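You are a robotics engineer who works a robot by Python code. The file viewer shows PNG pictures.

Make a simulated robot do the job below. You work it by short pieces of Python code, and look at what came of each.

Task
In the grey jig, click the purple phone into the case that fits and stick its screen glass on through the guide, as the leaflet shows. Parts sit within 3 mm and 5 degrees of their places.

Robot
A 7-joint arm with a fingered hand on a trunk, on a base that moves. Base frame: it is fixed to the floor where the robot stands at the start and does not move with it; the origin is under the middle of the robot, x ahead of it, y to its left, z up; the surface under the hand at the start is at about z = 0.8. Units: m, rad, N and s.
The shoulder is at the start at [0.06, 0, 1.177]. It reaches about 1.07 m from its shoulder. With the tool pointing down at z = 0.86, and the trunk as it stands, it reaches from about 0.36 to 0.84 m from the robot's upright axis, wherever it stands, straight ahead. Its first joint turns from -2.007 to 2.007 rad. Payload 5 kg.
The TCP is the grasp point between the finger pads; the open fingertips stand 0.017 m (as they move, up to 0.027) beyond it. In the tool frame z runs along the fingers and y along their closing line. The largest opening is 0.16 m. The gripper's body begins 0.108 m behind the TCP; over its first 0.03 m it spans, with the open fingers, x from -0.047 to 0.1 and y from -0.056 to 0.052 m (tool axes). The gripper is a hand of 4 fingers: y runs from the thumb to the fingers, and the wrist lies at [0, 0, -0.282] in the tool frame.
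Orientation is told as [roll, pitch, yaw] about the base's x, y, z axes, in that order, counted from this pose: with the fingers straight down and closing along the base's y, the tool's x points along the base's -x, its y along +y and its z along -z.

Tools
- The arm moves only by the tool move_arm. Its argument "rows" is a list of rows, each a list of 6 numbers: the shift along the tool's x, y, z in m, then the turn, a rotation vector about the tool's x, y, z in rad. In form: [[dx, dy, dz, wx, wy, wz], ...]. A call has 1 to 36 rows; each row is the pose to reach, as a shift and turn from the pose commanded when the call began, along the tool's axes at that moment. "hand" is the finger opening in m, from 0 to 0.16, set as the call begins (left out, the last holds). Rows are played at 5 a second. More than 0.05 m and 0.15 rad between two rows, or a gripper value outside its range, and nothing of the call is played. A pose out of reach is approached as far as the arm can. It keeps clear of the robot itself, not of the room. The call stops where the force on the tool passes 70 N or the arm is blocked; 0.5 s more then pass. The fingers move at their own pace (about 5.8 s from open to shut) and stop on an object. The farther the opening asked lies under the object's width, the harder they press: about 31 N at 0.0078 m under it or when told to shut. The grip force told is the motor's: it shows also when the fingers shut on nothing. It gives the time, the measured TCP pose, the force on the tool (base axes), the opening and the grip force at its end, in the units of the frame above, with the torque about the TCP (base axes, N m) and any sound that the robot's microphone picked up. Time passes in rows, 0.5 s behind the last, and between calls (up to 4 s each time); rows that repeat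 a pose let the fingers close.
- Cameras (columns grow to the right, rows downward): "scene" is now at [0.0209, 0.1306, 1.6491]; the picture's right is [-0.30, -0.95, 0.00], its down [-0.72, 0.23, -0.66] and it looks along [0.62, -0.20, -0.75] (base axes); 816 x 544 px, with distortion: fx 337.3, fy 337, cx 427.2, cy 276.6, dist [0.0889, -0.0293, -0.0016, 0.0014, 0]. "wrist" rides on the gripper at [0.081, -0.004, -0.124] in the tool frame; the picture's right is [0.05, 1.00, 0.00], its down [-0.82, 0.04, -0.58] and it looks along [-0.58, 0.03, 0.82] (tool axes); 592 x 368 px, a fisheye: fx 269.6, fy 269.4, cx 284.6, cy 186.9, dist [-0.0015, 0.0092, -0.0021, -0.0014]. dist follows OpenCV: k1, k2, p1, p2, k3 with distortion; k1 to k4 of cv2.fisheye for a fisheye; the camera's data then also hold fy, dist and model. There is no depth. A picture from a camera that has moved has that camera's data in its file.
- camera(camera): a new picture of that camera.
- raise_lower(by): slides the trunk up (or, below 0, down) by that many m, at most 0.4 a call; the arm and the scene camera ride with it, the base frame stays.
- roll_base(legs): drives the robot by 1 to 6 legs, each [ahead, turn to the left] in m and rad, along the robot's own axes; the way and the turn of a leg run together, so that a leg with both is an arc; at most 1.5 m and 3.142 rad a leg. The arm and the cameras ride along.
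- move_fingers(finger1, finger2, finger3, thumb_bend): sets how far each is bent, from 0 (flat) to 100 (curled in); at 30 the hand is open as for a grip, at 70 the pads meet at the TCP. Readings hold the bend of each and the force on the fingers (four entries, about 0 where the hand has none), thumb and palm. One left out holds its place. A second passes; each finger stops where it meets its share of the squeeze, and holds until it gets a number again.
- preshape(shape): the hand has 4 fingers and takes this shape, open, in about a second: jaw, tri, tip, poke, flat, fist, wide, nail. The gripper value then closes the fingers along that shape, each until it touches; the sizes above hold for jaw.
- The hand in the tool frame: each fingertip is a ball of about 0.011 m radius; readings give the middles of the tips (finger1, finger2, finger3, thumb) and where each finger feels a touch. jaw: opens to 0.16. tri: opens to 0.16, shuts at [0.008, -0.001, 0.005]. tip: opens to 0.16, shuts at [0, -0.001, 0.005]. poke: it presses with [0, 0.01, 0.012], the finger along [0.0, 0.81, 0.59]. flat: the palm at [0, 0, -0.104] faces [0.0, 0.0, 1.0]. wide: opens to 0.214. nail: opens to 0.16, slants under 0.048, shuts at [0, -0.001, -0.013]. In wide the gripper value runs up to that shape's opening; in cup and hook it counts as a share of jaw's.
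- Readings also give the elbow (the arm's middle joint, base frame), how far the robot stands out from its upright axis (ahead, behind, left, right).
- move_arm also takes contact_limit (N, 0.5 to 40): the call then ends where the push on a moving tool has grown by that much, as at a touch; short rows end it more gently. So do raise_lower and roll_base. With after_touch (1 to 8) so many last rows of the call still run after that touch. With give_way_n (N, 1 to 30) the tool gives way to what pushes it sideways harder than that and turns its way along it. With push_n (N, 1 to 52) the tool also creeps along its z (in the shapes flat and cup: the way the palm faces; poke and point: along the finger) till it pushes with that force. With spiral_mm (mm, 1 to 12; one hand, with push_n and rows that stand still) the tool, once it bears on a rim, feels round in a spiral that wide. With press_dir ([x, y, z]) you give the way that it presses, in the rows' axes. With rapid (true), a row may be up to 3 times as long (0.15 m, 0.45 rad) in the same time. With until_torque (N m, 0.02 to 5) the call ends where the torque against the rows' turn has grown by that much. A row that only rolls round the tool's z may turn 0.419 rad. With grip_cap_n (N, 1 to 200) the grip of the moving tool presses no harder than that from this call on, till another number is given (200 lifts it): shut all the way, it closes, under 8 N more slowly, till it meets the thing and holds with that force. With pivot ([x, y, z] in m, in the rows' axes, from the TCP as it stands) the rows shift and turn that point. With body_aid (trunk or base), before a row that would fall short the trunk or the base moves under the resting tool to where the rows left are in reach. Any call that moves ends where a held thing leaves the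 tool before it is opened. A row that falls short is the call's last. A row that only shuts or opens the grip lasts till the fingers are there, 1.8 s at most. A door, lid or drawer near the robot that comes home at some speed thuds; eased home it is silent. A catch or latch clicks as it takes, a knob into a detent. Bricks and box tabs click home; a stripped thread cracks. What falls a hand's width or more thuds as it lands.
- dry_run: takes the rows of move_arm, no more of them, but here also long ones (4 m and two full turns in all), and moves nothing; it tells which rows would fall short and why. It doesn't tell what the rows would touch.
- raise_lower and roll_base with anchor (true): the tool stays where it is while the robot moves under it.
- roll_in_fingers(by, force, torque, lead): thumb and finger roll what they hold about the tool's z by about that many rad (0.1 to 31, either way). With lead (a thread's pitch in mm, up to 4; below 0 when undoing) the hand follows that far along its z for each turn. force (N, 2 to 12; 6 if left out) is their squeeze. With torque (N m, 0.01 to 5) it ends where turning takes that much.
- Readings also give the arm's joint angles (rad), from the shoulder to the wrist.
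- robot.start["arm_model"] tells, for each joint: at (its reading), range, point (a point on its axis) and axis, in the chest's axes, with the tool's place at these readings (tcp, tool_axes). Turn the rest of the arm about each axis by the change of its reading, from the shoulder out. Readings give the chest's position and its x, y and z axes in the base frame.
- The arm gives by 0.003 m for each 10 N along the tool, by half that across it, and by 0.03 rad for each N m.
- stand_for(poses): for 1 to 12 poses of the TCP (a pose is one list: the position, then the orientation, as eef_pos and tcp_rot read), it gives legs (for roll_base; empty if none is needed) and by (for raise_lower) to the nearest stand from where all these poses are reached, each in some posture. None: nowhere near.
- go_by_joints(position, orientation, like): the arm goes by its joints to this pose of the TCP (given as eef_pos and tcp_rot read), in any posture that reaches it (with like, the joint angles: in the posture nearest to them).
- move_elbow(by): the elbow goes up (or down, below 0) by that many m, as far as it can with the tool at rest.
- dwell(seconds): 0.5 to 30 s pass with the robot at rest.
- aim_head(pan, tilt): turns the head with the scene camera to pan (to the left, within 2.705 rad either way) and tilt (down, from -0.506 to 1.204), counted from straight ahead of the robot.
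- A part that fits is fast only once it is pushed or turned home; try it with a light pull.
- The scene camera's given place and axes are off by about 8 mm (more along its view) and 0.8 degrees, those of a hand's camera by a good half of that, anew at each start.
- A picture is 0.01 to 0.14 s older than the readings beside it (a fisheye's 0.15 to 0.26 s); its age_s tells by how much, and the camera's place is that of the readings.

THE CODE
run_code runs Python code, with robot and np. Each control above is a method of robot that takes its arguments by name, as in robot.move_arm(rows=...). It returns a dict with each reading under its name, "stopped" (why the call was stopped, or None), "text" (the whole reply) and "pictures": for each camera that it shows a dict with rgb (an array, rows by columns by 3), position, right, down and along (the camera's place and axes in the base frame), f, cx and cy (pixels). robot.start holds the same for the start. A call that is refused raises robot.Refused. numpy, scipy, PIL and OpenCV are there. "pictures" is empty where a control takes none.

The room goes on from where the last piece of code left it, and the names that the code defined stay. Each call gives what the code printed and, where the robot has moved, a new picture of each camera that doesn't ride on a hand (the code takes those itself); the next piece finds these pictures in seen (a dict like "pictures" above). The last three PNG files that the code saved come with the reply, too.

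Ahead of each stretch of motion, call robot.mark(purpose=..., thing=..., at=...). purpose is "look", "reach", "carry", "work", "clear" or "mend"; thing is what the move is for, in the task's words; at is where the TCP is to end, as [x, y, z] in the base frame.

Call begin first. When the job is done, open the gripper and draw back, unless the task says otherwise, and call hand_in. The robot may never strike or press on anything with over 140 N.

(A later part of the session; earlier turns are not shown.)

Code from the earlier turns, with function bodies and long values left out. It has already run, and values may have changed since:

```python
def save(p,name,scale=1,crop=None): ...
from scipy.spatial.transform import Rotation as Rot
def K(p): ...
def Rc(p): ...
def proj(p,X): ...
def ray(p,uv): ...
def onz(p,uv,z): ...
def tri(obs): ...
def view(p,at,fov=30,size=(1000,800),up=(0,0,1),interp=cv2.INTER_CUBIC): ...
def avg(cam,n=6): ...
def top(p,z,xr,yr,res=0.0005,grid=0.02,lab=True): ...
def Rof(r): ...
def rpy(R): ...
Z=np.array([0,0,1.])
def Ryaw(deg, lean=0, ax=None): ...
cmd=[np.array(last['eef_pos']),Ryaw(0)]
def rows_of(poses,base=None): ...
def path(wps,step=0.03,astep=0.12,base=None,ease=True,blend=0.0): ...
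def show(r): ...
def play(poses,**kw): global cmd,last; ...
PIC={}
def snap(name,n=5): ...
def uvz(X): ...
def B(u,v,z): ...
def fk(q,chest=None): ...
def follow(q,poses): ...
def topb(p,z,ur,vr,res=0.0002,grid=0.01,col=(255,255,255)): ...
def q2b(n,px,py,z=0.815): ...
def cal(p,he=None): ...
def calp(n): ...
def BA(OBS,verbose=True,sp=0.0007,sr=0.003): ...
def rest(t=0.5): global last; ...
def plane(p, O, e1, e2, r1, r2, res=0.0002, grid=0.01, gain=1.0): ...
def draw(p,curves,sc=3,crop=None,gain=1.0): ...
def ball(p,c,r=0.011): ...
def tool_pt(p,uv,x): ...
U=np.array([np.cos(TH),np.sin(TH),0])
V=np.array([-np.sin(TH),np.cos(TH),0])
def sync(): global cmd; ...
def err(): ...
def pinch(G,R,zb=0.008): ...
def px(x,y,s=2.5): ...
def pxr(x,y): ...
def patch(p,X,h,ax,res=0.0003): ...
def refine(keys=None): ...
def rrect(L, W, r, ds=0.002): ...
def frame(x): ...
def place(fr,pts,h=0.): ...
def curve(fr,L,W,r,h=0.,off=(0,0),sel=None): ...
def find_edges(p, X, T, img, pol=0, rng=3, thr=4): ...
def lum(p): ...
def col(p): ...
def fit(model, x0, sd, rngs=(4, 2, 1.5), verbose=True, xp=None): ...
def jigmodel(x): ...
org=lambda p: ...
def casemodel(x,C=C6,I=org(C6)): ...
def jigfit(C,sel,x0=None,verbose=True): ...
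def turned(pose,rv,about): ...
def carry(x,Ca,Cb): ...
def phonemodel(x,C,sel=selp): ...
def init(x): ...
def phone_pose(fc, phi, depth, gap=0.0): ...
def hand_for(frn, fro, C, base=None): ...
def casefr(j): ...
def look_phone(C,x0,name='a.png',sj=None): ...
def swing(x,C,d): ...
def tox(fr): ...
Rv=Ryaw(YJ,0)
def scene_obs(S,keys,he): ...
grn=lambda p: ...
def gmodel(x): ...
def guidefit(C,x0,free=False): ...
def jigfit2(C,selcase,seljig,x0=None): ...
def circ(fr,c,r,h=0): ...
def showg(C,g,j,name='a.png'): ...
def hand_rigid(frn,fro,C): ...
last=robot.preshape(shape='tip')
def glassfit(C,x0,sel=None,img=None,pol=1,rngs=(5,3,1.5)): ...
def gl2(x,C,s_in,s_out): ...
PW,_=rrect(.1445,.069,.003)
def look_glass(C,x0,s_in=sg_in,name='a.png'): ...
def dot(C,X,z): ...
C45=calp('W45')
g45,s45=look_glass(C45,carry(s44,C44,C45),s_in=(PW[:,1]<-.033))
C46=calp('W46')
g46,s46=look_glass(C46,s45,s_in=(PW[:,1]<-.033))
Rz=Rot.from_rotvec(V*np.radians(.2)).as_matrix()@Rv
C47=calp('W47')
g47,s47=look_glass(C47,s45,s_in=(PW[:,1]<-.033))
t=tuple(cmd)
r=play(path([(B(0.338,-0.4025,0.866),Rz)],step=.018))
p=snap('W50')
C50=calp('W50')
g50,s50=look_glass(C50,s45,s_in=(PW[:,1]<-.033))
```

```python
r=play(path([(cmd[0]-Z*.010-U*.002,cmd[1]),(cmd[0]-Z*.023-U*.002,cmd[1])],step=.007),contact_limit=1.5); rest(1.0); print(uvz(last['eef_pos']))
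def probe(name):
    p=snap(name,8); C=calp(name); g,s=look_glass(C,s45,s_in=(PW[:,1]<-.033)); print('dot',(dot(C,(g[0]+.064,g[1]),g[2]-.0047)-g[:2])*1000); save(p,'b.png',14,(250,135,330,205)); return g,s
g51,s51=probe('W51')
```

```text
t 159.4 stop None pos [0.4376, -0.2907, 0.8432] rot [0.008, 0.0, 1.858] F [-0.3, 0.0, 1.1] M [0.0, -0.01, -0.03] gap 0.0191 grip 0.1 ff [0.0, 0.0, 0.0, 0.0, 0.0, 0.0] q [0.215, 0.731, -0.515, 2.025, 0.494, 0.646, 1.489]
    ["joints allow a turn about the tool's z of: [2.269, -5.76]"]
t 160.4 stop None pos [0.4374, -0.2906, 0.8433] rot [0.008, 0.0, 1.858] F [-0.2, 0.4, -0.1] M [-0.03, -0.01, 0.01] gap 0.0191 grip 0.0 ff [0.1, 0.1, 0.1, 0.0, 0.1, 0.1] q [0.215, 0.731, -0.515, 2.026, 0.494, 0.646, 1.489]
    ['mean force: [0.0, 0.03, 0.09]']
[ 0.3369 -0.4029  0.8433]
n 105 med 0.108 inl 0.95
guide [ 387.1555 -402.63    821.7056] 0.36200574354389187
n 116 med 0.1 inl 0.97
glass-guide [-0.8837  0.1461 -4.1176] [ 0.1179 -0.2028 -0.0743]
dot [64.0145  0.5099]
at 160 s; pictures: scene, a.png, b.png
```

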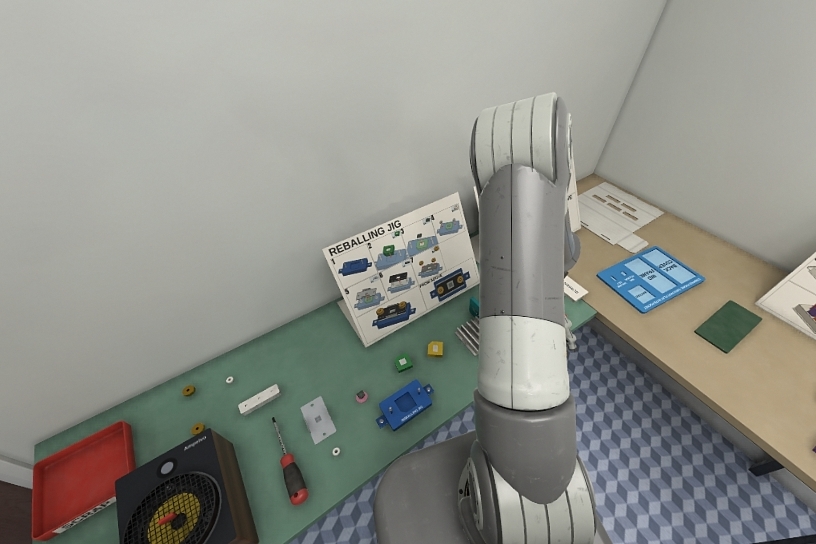

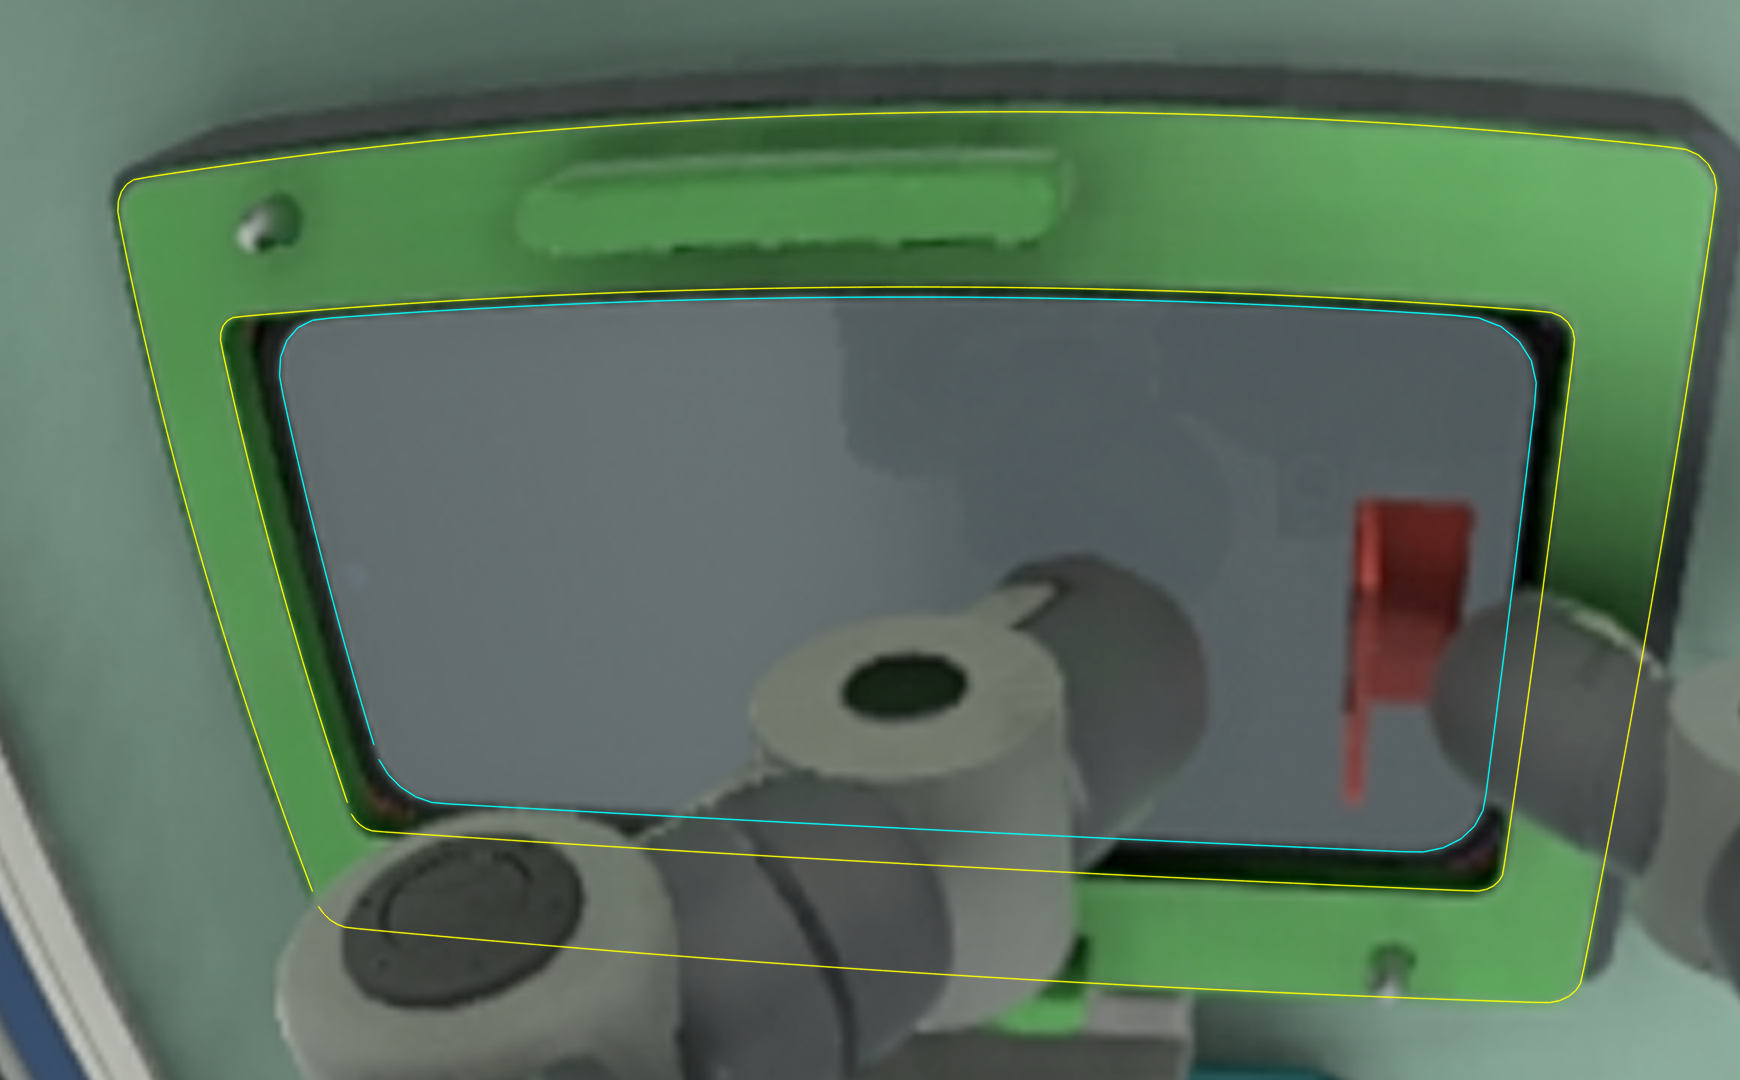

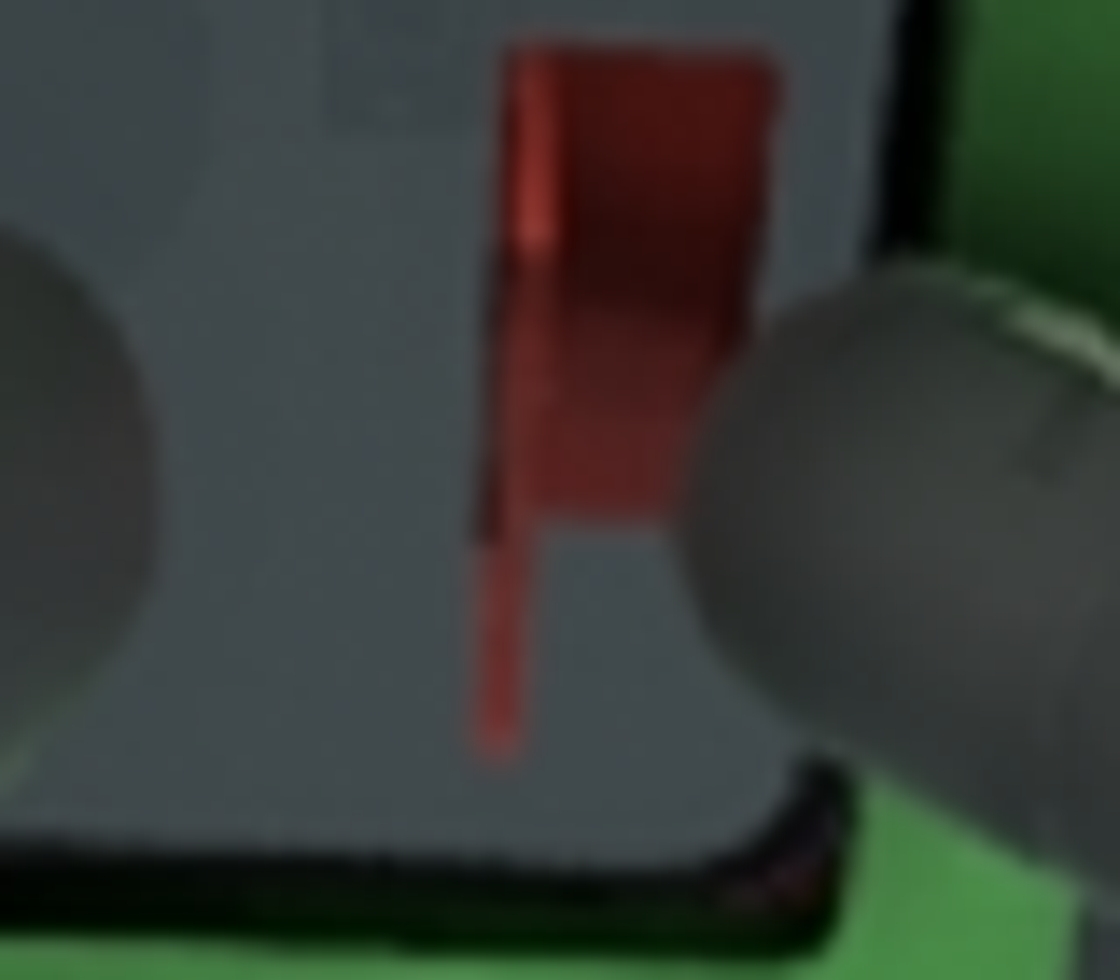

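```python
robot.mark(purpose='work',thing='screen glass',at=list(map(float,np.array(last['eef_pos'])+U*.006-Z*.0025)))
t=tuple(cmd)
r=play([(t[0]+U*a-Z*h,t[1]) for a,h in [(.0015,.001),(.003,.002),(.004,.0025),(.0046,.0025)]])
for i in range(9):
    if last['finger forces'][1]>0.14 or 'touch' in last or i>1:
        g,s=probe('W52')
        if last['finger forces'][1]>=0.55 or (s[0]-g[0])>-.0002: break
    r=play([(cmd[0]+U*.00045,cmd[1])])
rest(1.5); g52,s52=probe('W52')
```

```text
t 161.3 stop None pos [0.4421, -0.2889, 0.84] rot [0.008, 0.0, 1.861] F [0.1, 0.6, -0.2] M [0.0, -0.01, -0.03] gap 0.0191 grip 0.0 ff [0.1, 0.1, 0.0, 0.0, 0.1, 0.1] q [0.211, 0.742, -0.511, 2.016, 0.497, 0.646, 1.494]
    ["joints allow a turn about the tool's z of: [2.269, -5.76]"]
t 161.8 stop None pos [0.4428, -0.2889, 0.8401] rot [0.008, 0.0, 1.861] F [-0.1, -0.5, 0.2] M [-0.02, 0.0, 0.01] gap 0.0191 grip 0.0 ff [0.0, 0.0, 0.1, 0.0, 0.1, 0.0] q [0.211, 0.744, -0.511, 2.012, 0.497, 0.648, 1.496]
    ["joints allow a turn about the tool's z of: [2.269, -5.76]"]
t 162.1 stop None pos [0.4428, -0.2889, 0.8402] rot [0.008, 0.0, 1.861] F [-0.1, 0.2, 0.1] M [-0.01, 0.02, 0.01] gap 0.0191 grip 0.1 ff [0.0, 0.0, 0.0, 0.0, 0.1, 0.0] q [0.211, 0.744, -0.511, 2.012, 0.497, 0.648, 1.496]
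    ["joints allow a turn about the tool's z of: [2.269, -5.76]"]
n 104 med 0.1 inl 0.88
guide [ 385.3753 -402.5113  821.969 ] 0.2791498328621041
n 115 med 0.094 inl 0.97
glass-guide [-0.7961  0.1004 -4.011 ] [ 0.1732 -0.097   0.0094]
dot [64.3218  0.2529]
t 162.4 stop None pos [0.4428, -0.2889, 0.8402] rot [0.008, 0.0, 1.861] F [1.8, -0.4, -0.1] M [0.0, -0.02, 0.02] gap 0.0191 grip 0.0 ff [0.1, 0.0, 0.1, 0.0, 0.1, 0.0] q [0.211, 0.744, -0.511, 2.012, 0.497, 0.648, 1.496]
    ["joints allow a turn about the tool's z of: [2.269, -5.76]"]
n 104 med 0.103 inl 0.92
guide [ 385.4451 -402.5082  821.9027] 0.2725177408572057
n 115 med 0.099 inl 0.96
glass-guide [-0.7601  0.0898 -3.983 ] [ 0.1706 -0.0738  0.0231]
dot [64.376   0.2902]
t 162.8 stop None pos [0.4432, -0.2882, 0.8393] rot [0.008, 0.0, 1.861] F [-0.1, -0.7, 0.0] M [0.0, -0.03, -0.01] gap 0.0191 grip 0.1 ff [0.0, 0.0, 0.0, 0.0, 0.0, 0.0] q [0.209, 0.744, -0.511, 2.014, 0.497, 0.648, 1.496]
    ["joints allow a turn about the tool's z of: [2.269, -5.76]"]
n 105 med 0.104 inl 0.89
guide [ 386.4665 -402.8911  821.2146] 0.34760255092290754
n 114 med 0.096 inl 0.96
glass-guide [-0.8159  0.1504 -4.0815] [ 0.2723 -0.1738 -0.0369]
dot [64.3384  0.4461]
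t 163.4 stop None pos [0.4436, -0.2902, 0.84] rot [0.008, -0.001, 1.861] F [0.2, 0.3, -0.6] M [0.02, -0.01, 0.02] gap 0.0186 grip 0.0 ff [0.0, 0.1, 0.0, 0.1, 0.0, 0.1] q [0.208, 0.744, -0.513, 2.012, 0.496, 0.649, 1.497]
    ["joints allow a turn about the tool's z of: [2.269, -5.76]"]
n 103 med 0.102 inl 0.89
guide [ 386.5852 -402.4241  821.4411] 0.4829950806527453
n 111 med 0.1 inl 1.0
glass-guide [-0.7732  0.0989 -4.1208] [ 0.0758 -0.1896 -0.0375]
dot [64.1366  0.7331]
t 163.6 stop None pos [0.4436, -0.2902, 0.84] rot [0.008, 0.001, 1.863] F [-0.3, -0.8, -0.1] M [0.0, 0.01, -0.01] gap 0.0186 grip 0.0 ff [0.0, 0.2, 0.0, 0.0, 0.1, 0.0] q [0.208, 0.744, -0.513, 2.012, 0.496, 0.649, 1.497]
    ["joints allow a turn about the tool's z of: [2.269, -5.76]"]
n 103 med 0.101 inl 0.92
guide [ 386.9289 -402.3798  821.6887] 0.49833932904334377
n 111 med 0.098 inl 0.99
glass-guide [-0.8131  0.0865 -4.0551] [ 0.0811 -0.1841 -0.0557]
dot [64.141   0.6068]
t 164.1 stop None pos [0.4458, -0.2876, 0.8401] rot [0.008, 0.0, 1.861] F [-0.2, 0.0, 0.2] M [-0.03, 0.02, -0.01] gap 0.019 grip 0.1 ff [0.1, 0.6, 0.0, 0.0, 0.0, 0.1] q [0.206, 0.744, -0.513, 2.011, 0.496, 0.651, 1.501]
    ['touch: [-, [0.0, 0.011, 0.0076], -, -]', "joints allow a turn about the tool's z of: [2.269, -5.76]"]
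n 104 med 0.097 inl 0.9
guide [ 387.2057 -403.0198  820.5141] 0.24780538712778452
n 111 med 0.099 inl 0.99
glass-guide [-0.7991  0.0706 -4.0532] [ 0.033  -0.1728 -0.0425]
dot [64.1578  0.4378]
t 165.6 stop None pos [0.4459, -0.2876, 0.84] rot [0.008, 0.001, 1.861] F [-0.7, -1.1, 0.0] M [0.03, -0.03, 0.01] gap 0.0201 grip 0.2 ff [0.0, 0.5, 0.0, 0.1, 0.1, 0.0] q [0.206, 0.744, -0.513, 2.011, 0.496, 0.651, 1.499]
    ['mean force: [-0.3, -0.13, -0.22]', 'touch: [-, [0.0, 0.0109, 0.0069], -, -]']
n 104 med 0.1 inl 0.96
guide [ 385.9054 -403.2443  820.6879] 0.2981324595107344
n 111 med 0.098 inl 0.98
glass-guide [ 0.0821  0.2274 -4.217 ] [ 0.1685 -0.0872 -0.0737]
dot [64.9372  0.3706]
at 166 s; pictures: scene, a.png, b.png
```

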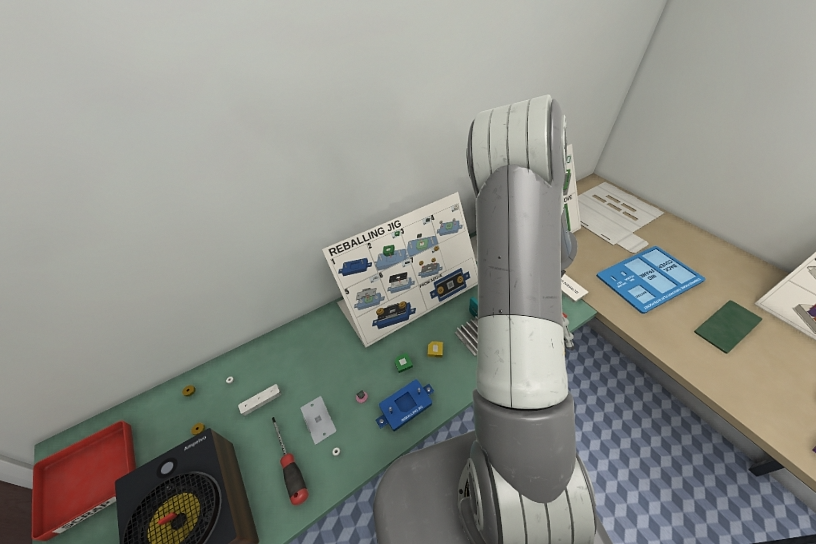

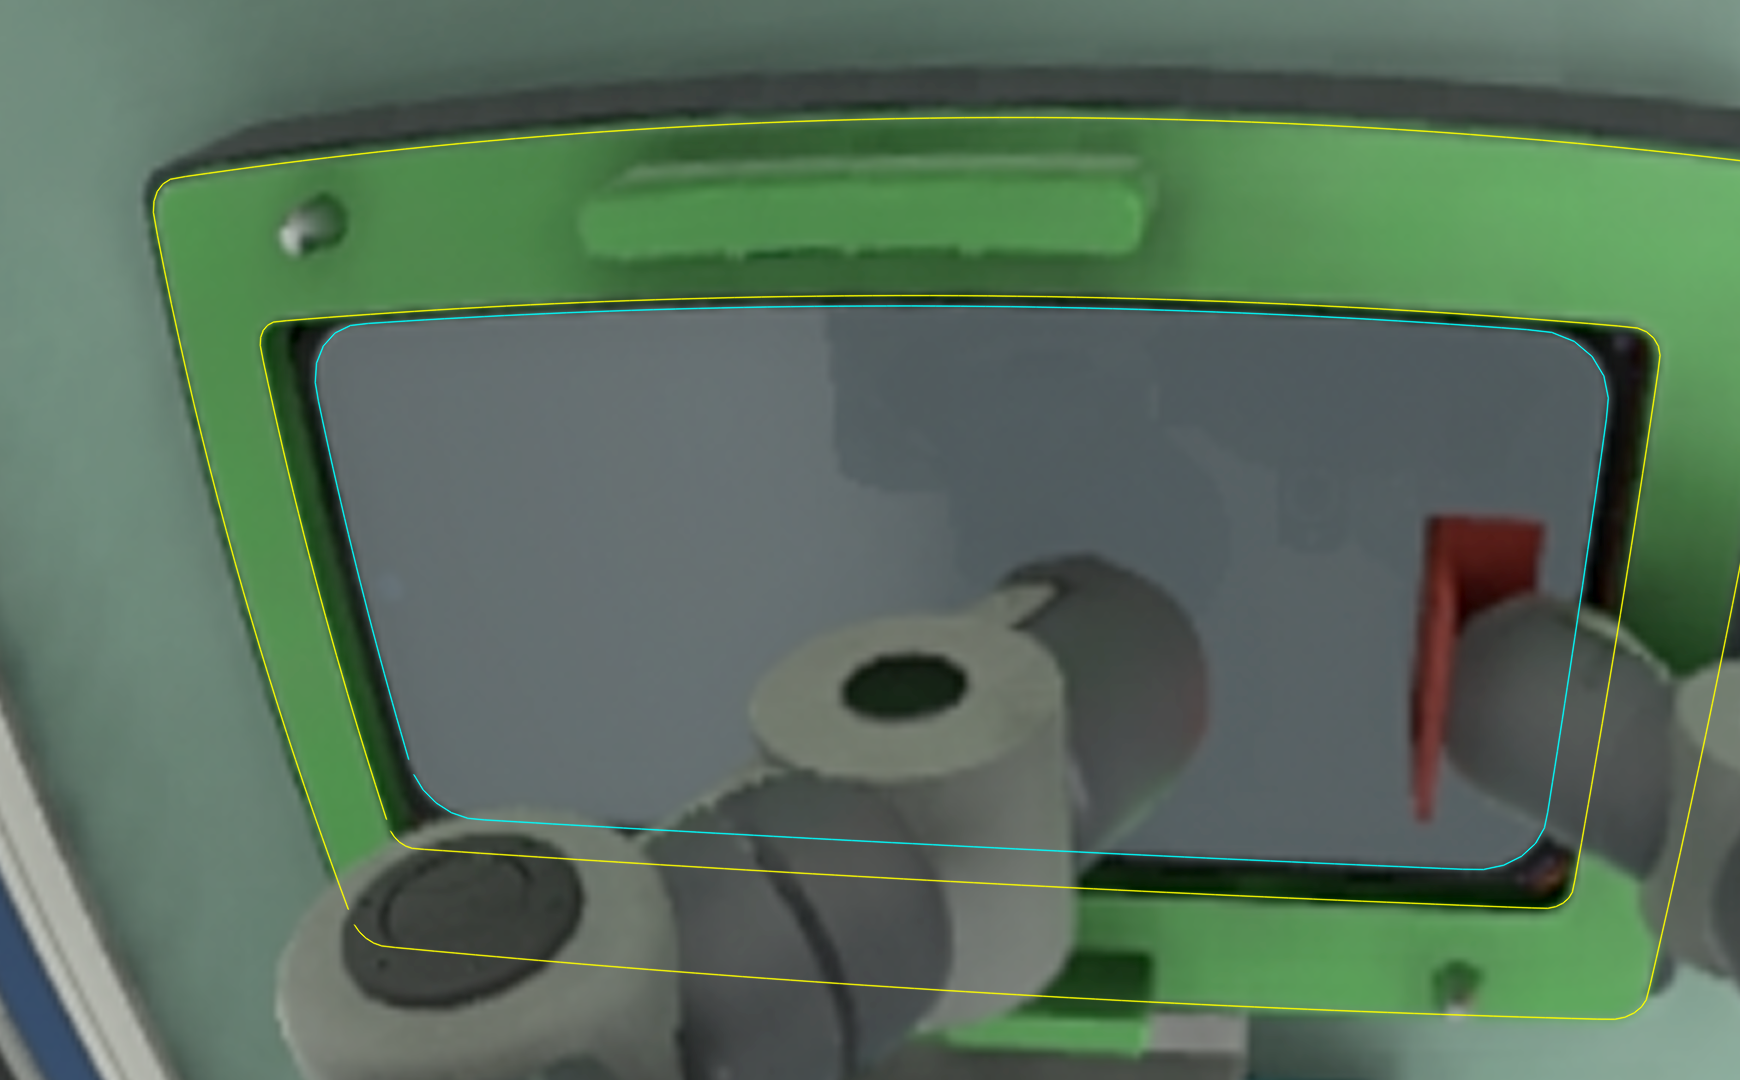

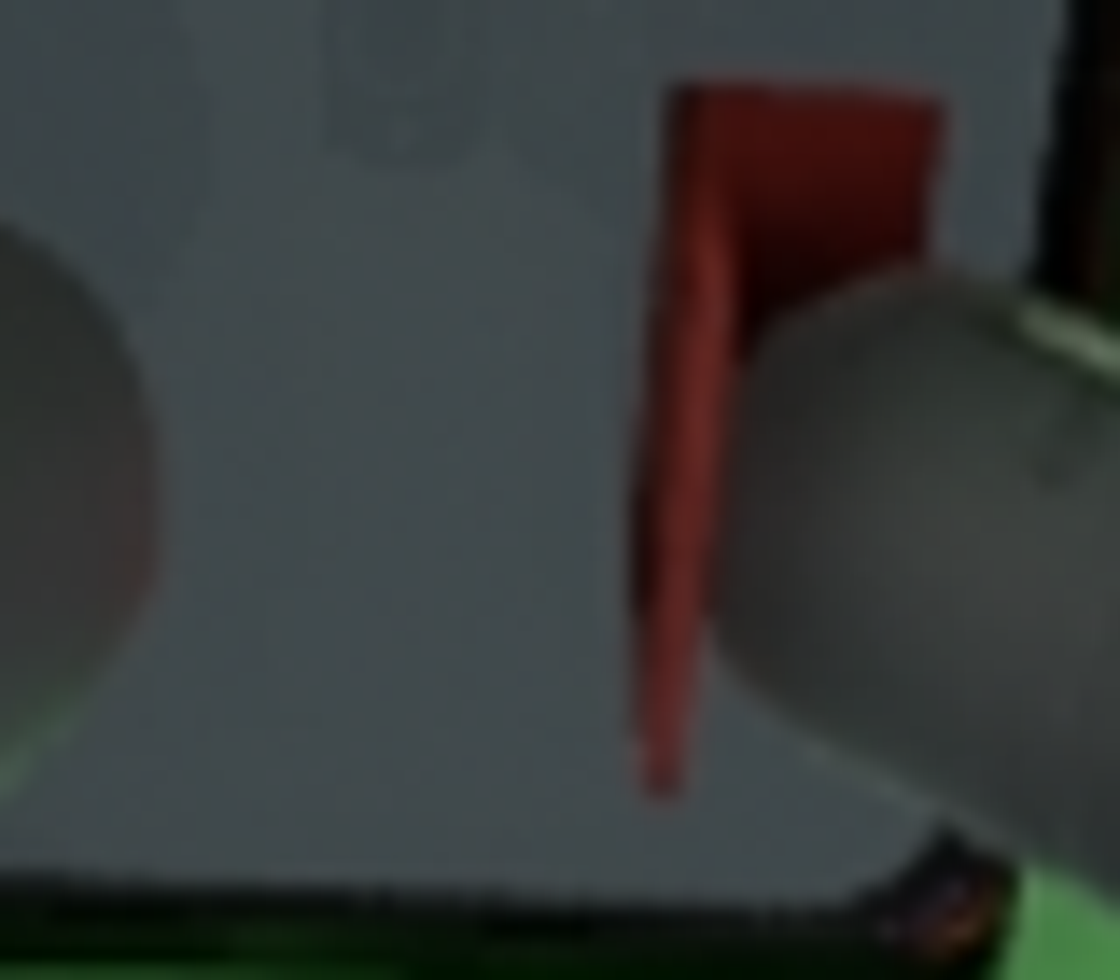

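```python
print(cmd, uvz(cmd[0]))
print(last['text'] if isinstance(last,dict) and 'text' in last else last)
print(U,V,Z)
```

```text
[array([ 0.4439, -0.2883,  0.8405]), array([[ 0.2899, -0.9571, -0.0033],
       [-0.9571, -0.2899, -0.001 ],
       [-0.    ,  0.0035, -1.    ]])] [ 0.3437 -0.4025  0.8405]
time_s: 165.6
eef_pos: [0.4459, -0.2876, 0.84]
tcp_rot: [0.008, 0.001, 1.861]
contact_force: [-0.7, -1.1, 0.0]
mean force: [-0.3, -0.13, -0.22]
moment: [0.03, -0.03, 0.01]
finger_gap: 0.0201
grasp_force: 0.2
shape: tip
bend: [2.0, 65.0, 1.0, 65.0]
finger forces: [0.0, 0.5, 0.0, 0.1, 0.1, 0.0]
fingertips: [[0.0297, 0.1245, -0.0147], [0.0003, 0.021, 0.0054], [-0.0294, 0.1237, -0.0151], [0.0003, -0.0226, 0.004]]
touch: [-, [0.0, 0.0109, 0.0069], -, -]
joint angles: [0.206, 0.744, -0.513, 2.011, 0.496, 0.651, 1.499]
elbow: [0.3381, -0.078, 1.4381]
trunk travel left (down, up): [-0.786, 0.204]
robot x, y, heading: [0.0016, -0.003, -0.0]
stands out: [0.524, 0.302, 0.345, 0.391]
chest position: [-0.0011, 0.0001, 1.1776]
chest axes: [[1.0, 0.0, 0.0], [0.0, 1.0, 0.0001], [0.0, -0.0001, 1.0]]
head pan, tilt: [-0.309, 0.855]
[0.9588 0.284  0.    ] [-0.284   0.9588  0.    ] [0. 0. 1.]
at 166 s; pictures: none, as the robot has not moved
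```

```python
end=B(0.339,-0.4025,0.868)
robot.mark(purpose='clear',thing='screen glass',at=list(end))
R=cmd[1]
ps=[(B(0.341,-0.4025,0.8405),R),(B(0.339,-0.4025,0.8412),R),(B(0.3385,-0.4025,0.846),R),(B(0.3385,-0.4025,0.855),R),(B(0.339,-0.4025,0.864),R),(end,R)]
play(ps)
try:
    probe('final1')
except Exception as e: print('probe',e)
save(PIC['final1'],'a.png',2)
```

```text
t 167.3 stop None pos [0.4389, -0.2891, 0.8663] rot [0.006, 0.001, 1.861] F [0.4, 0.2, -0.1] M [0.01, 0.02, -0.03] gap 0.0195 grip 0.1 ff [0.0, 0.0, 0.1, 0.0, 0.0, 0.0] q [0.176, 0.686, -0.559, 2.03, 0.442, 0.7, 1.508]
    ["joints allow a turn about the tool's z of: [2.618, -5.76]"]
n 112 med 0.102 inl 0.96
guide [ 387.8965 -402.4594  822.2124] 0.28224098891266536
n 113 med 0.099 inl 0.98
glass-guide [ 0.0602  0.1138 -4.0656] [ 0.0307 -0.1347 -0.0199]
dot [64.9063  0.4785]
at 167 s; pictures: scene, b.png, a.png
```

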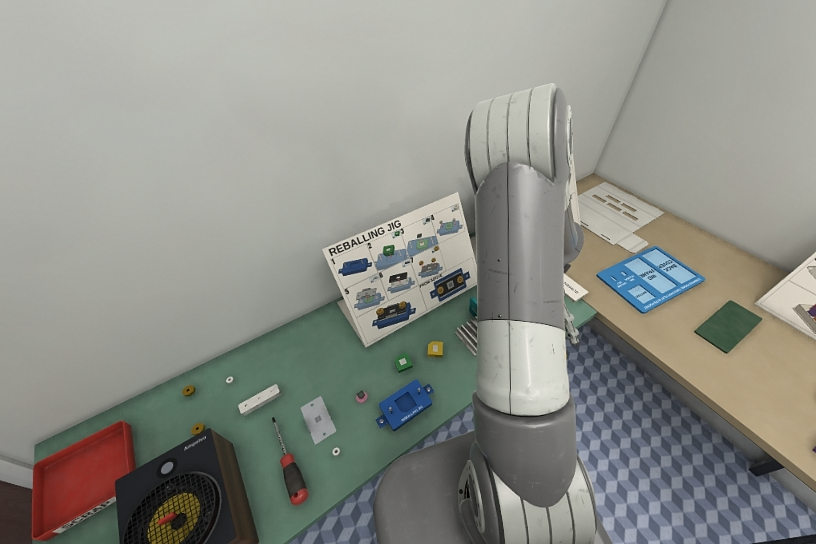

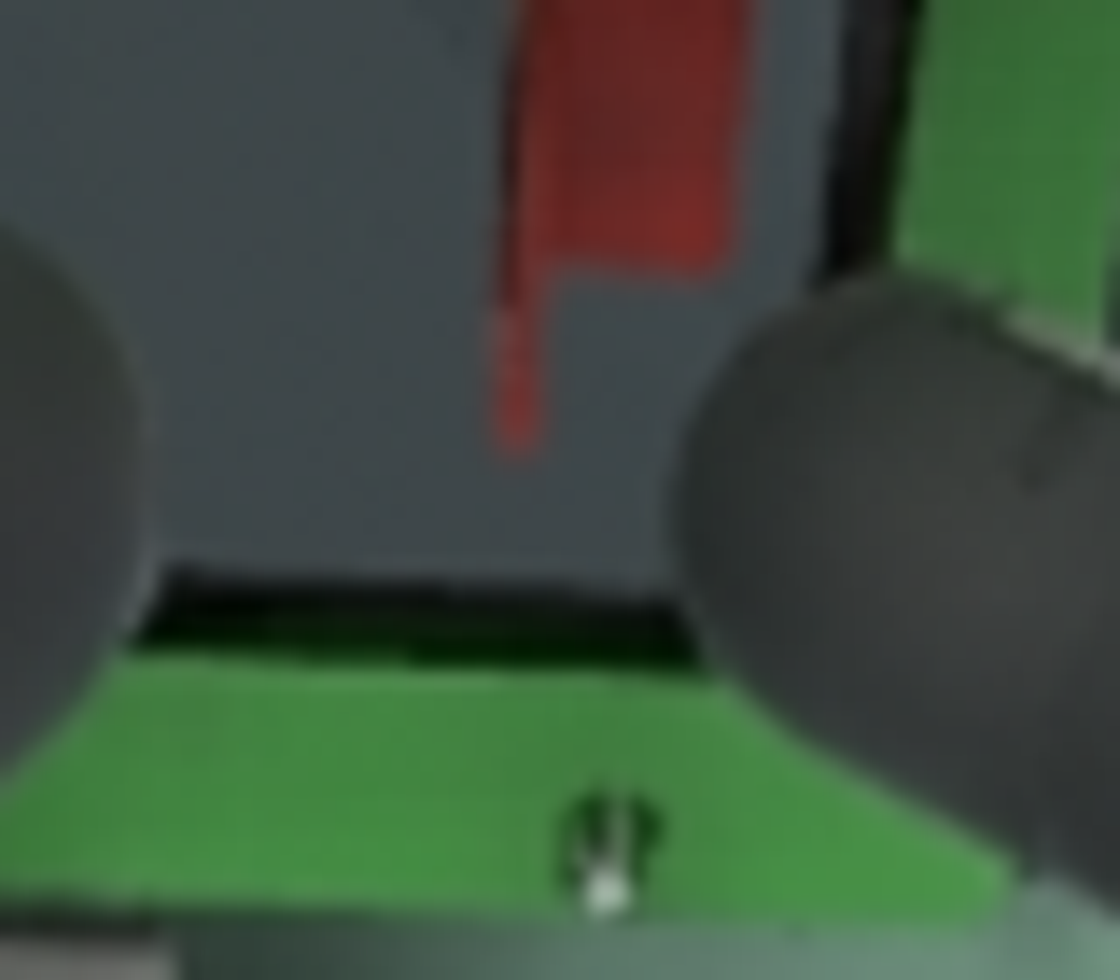

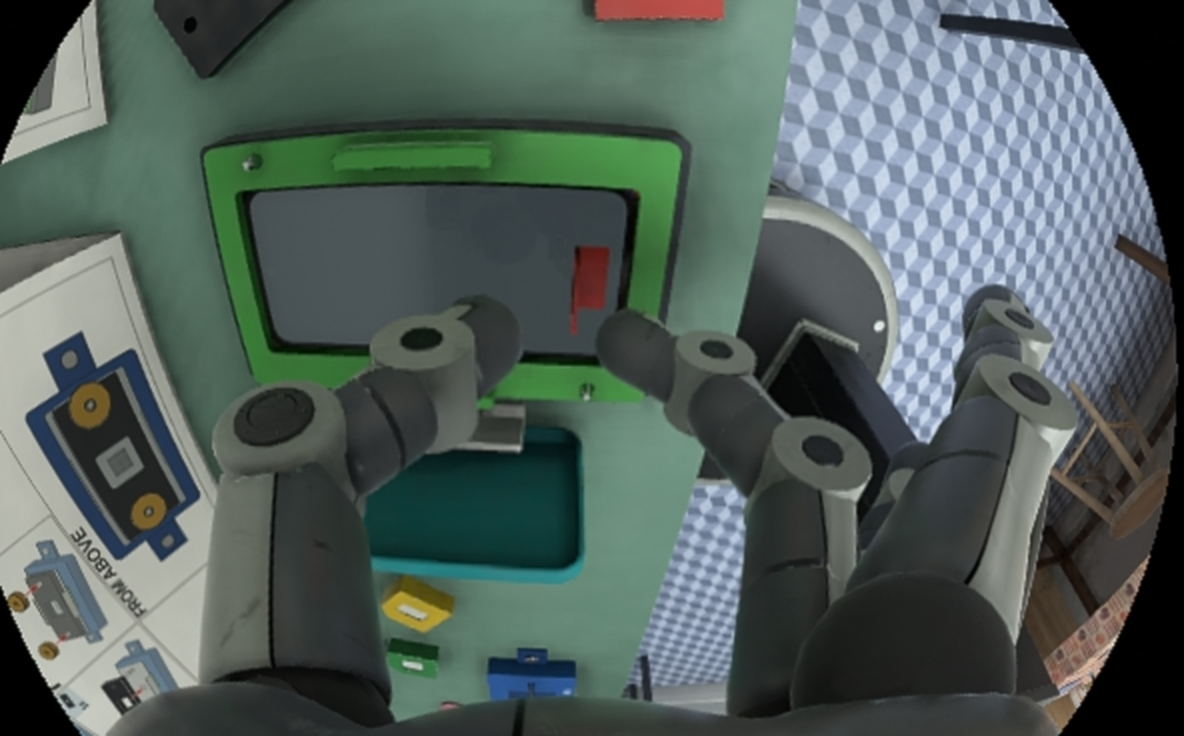

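```python
end=B(0.339,-0.4025,0.99)
robot.mark(purpose='clear',thing='screen glass',at=list(end))
play(path([(end,cmd[1])],step=0.012),hand=0.12)
p=snap('final2',5); save(p,'a.png',2)
```

```text
t 170.2 stop None pos [0.4405, -0.2891, 0.9902] rot [0.008, 0.002, 1.863] F [-0.4, 0.3, 0.9] M [0.01, -0.01, -0.05] gap 0.1182 grip 0.0 ff [0.0, 0.0, 0.0, 0.1, 0.1, 0.1] q [0.021, 0.464, -0.744, 2.002, 0.154, 0.974, 1.595]
    ["joints allow a turn about the tool's z of: [2.967, -5.585]"]
at 170 s; pictures: scene, a.png
```

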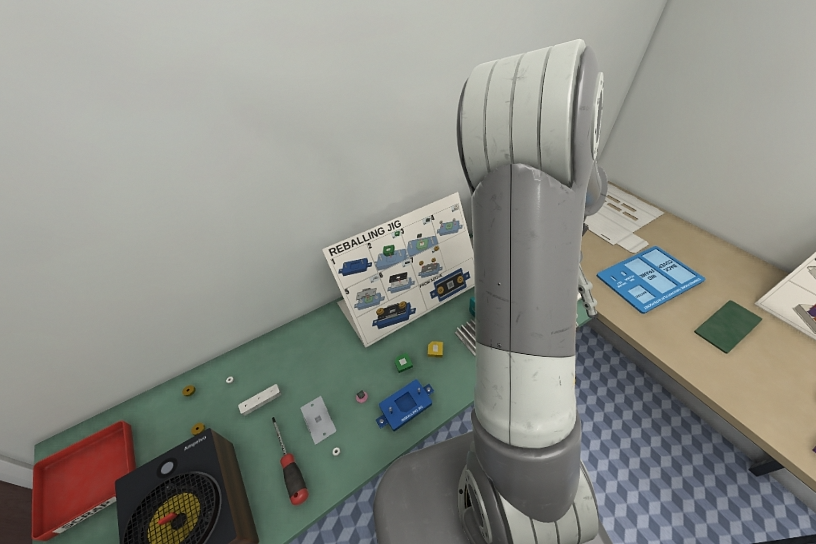

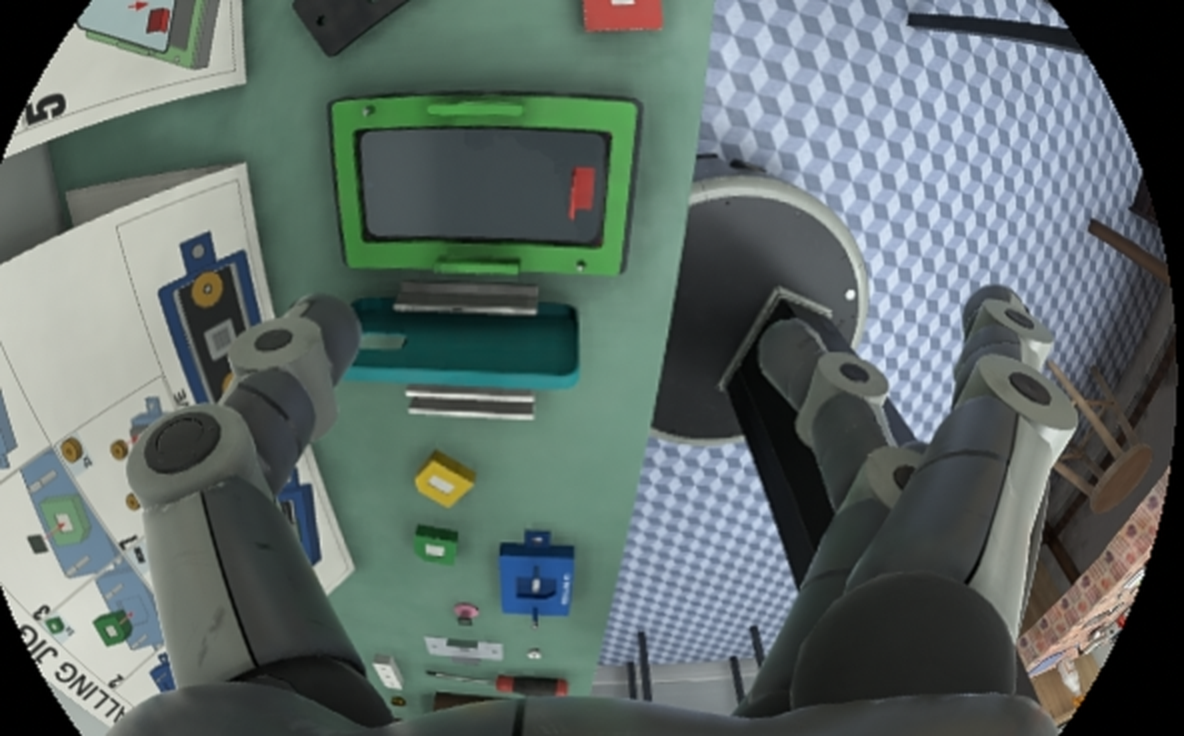

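Request:
hand_in()

```text
Handed in.
```

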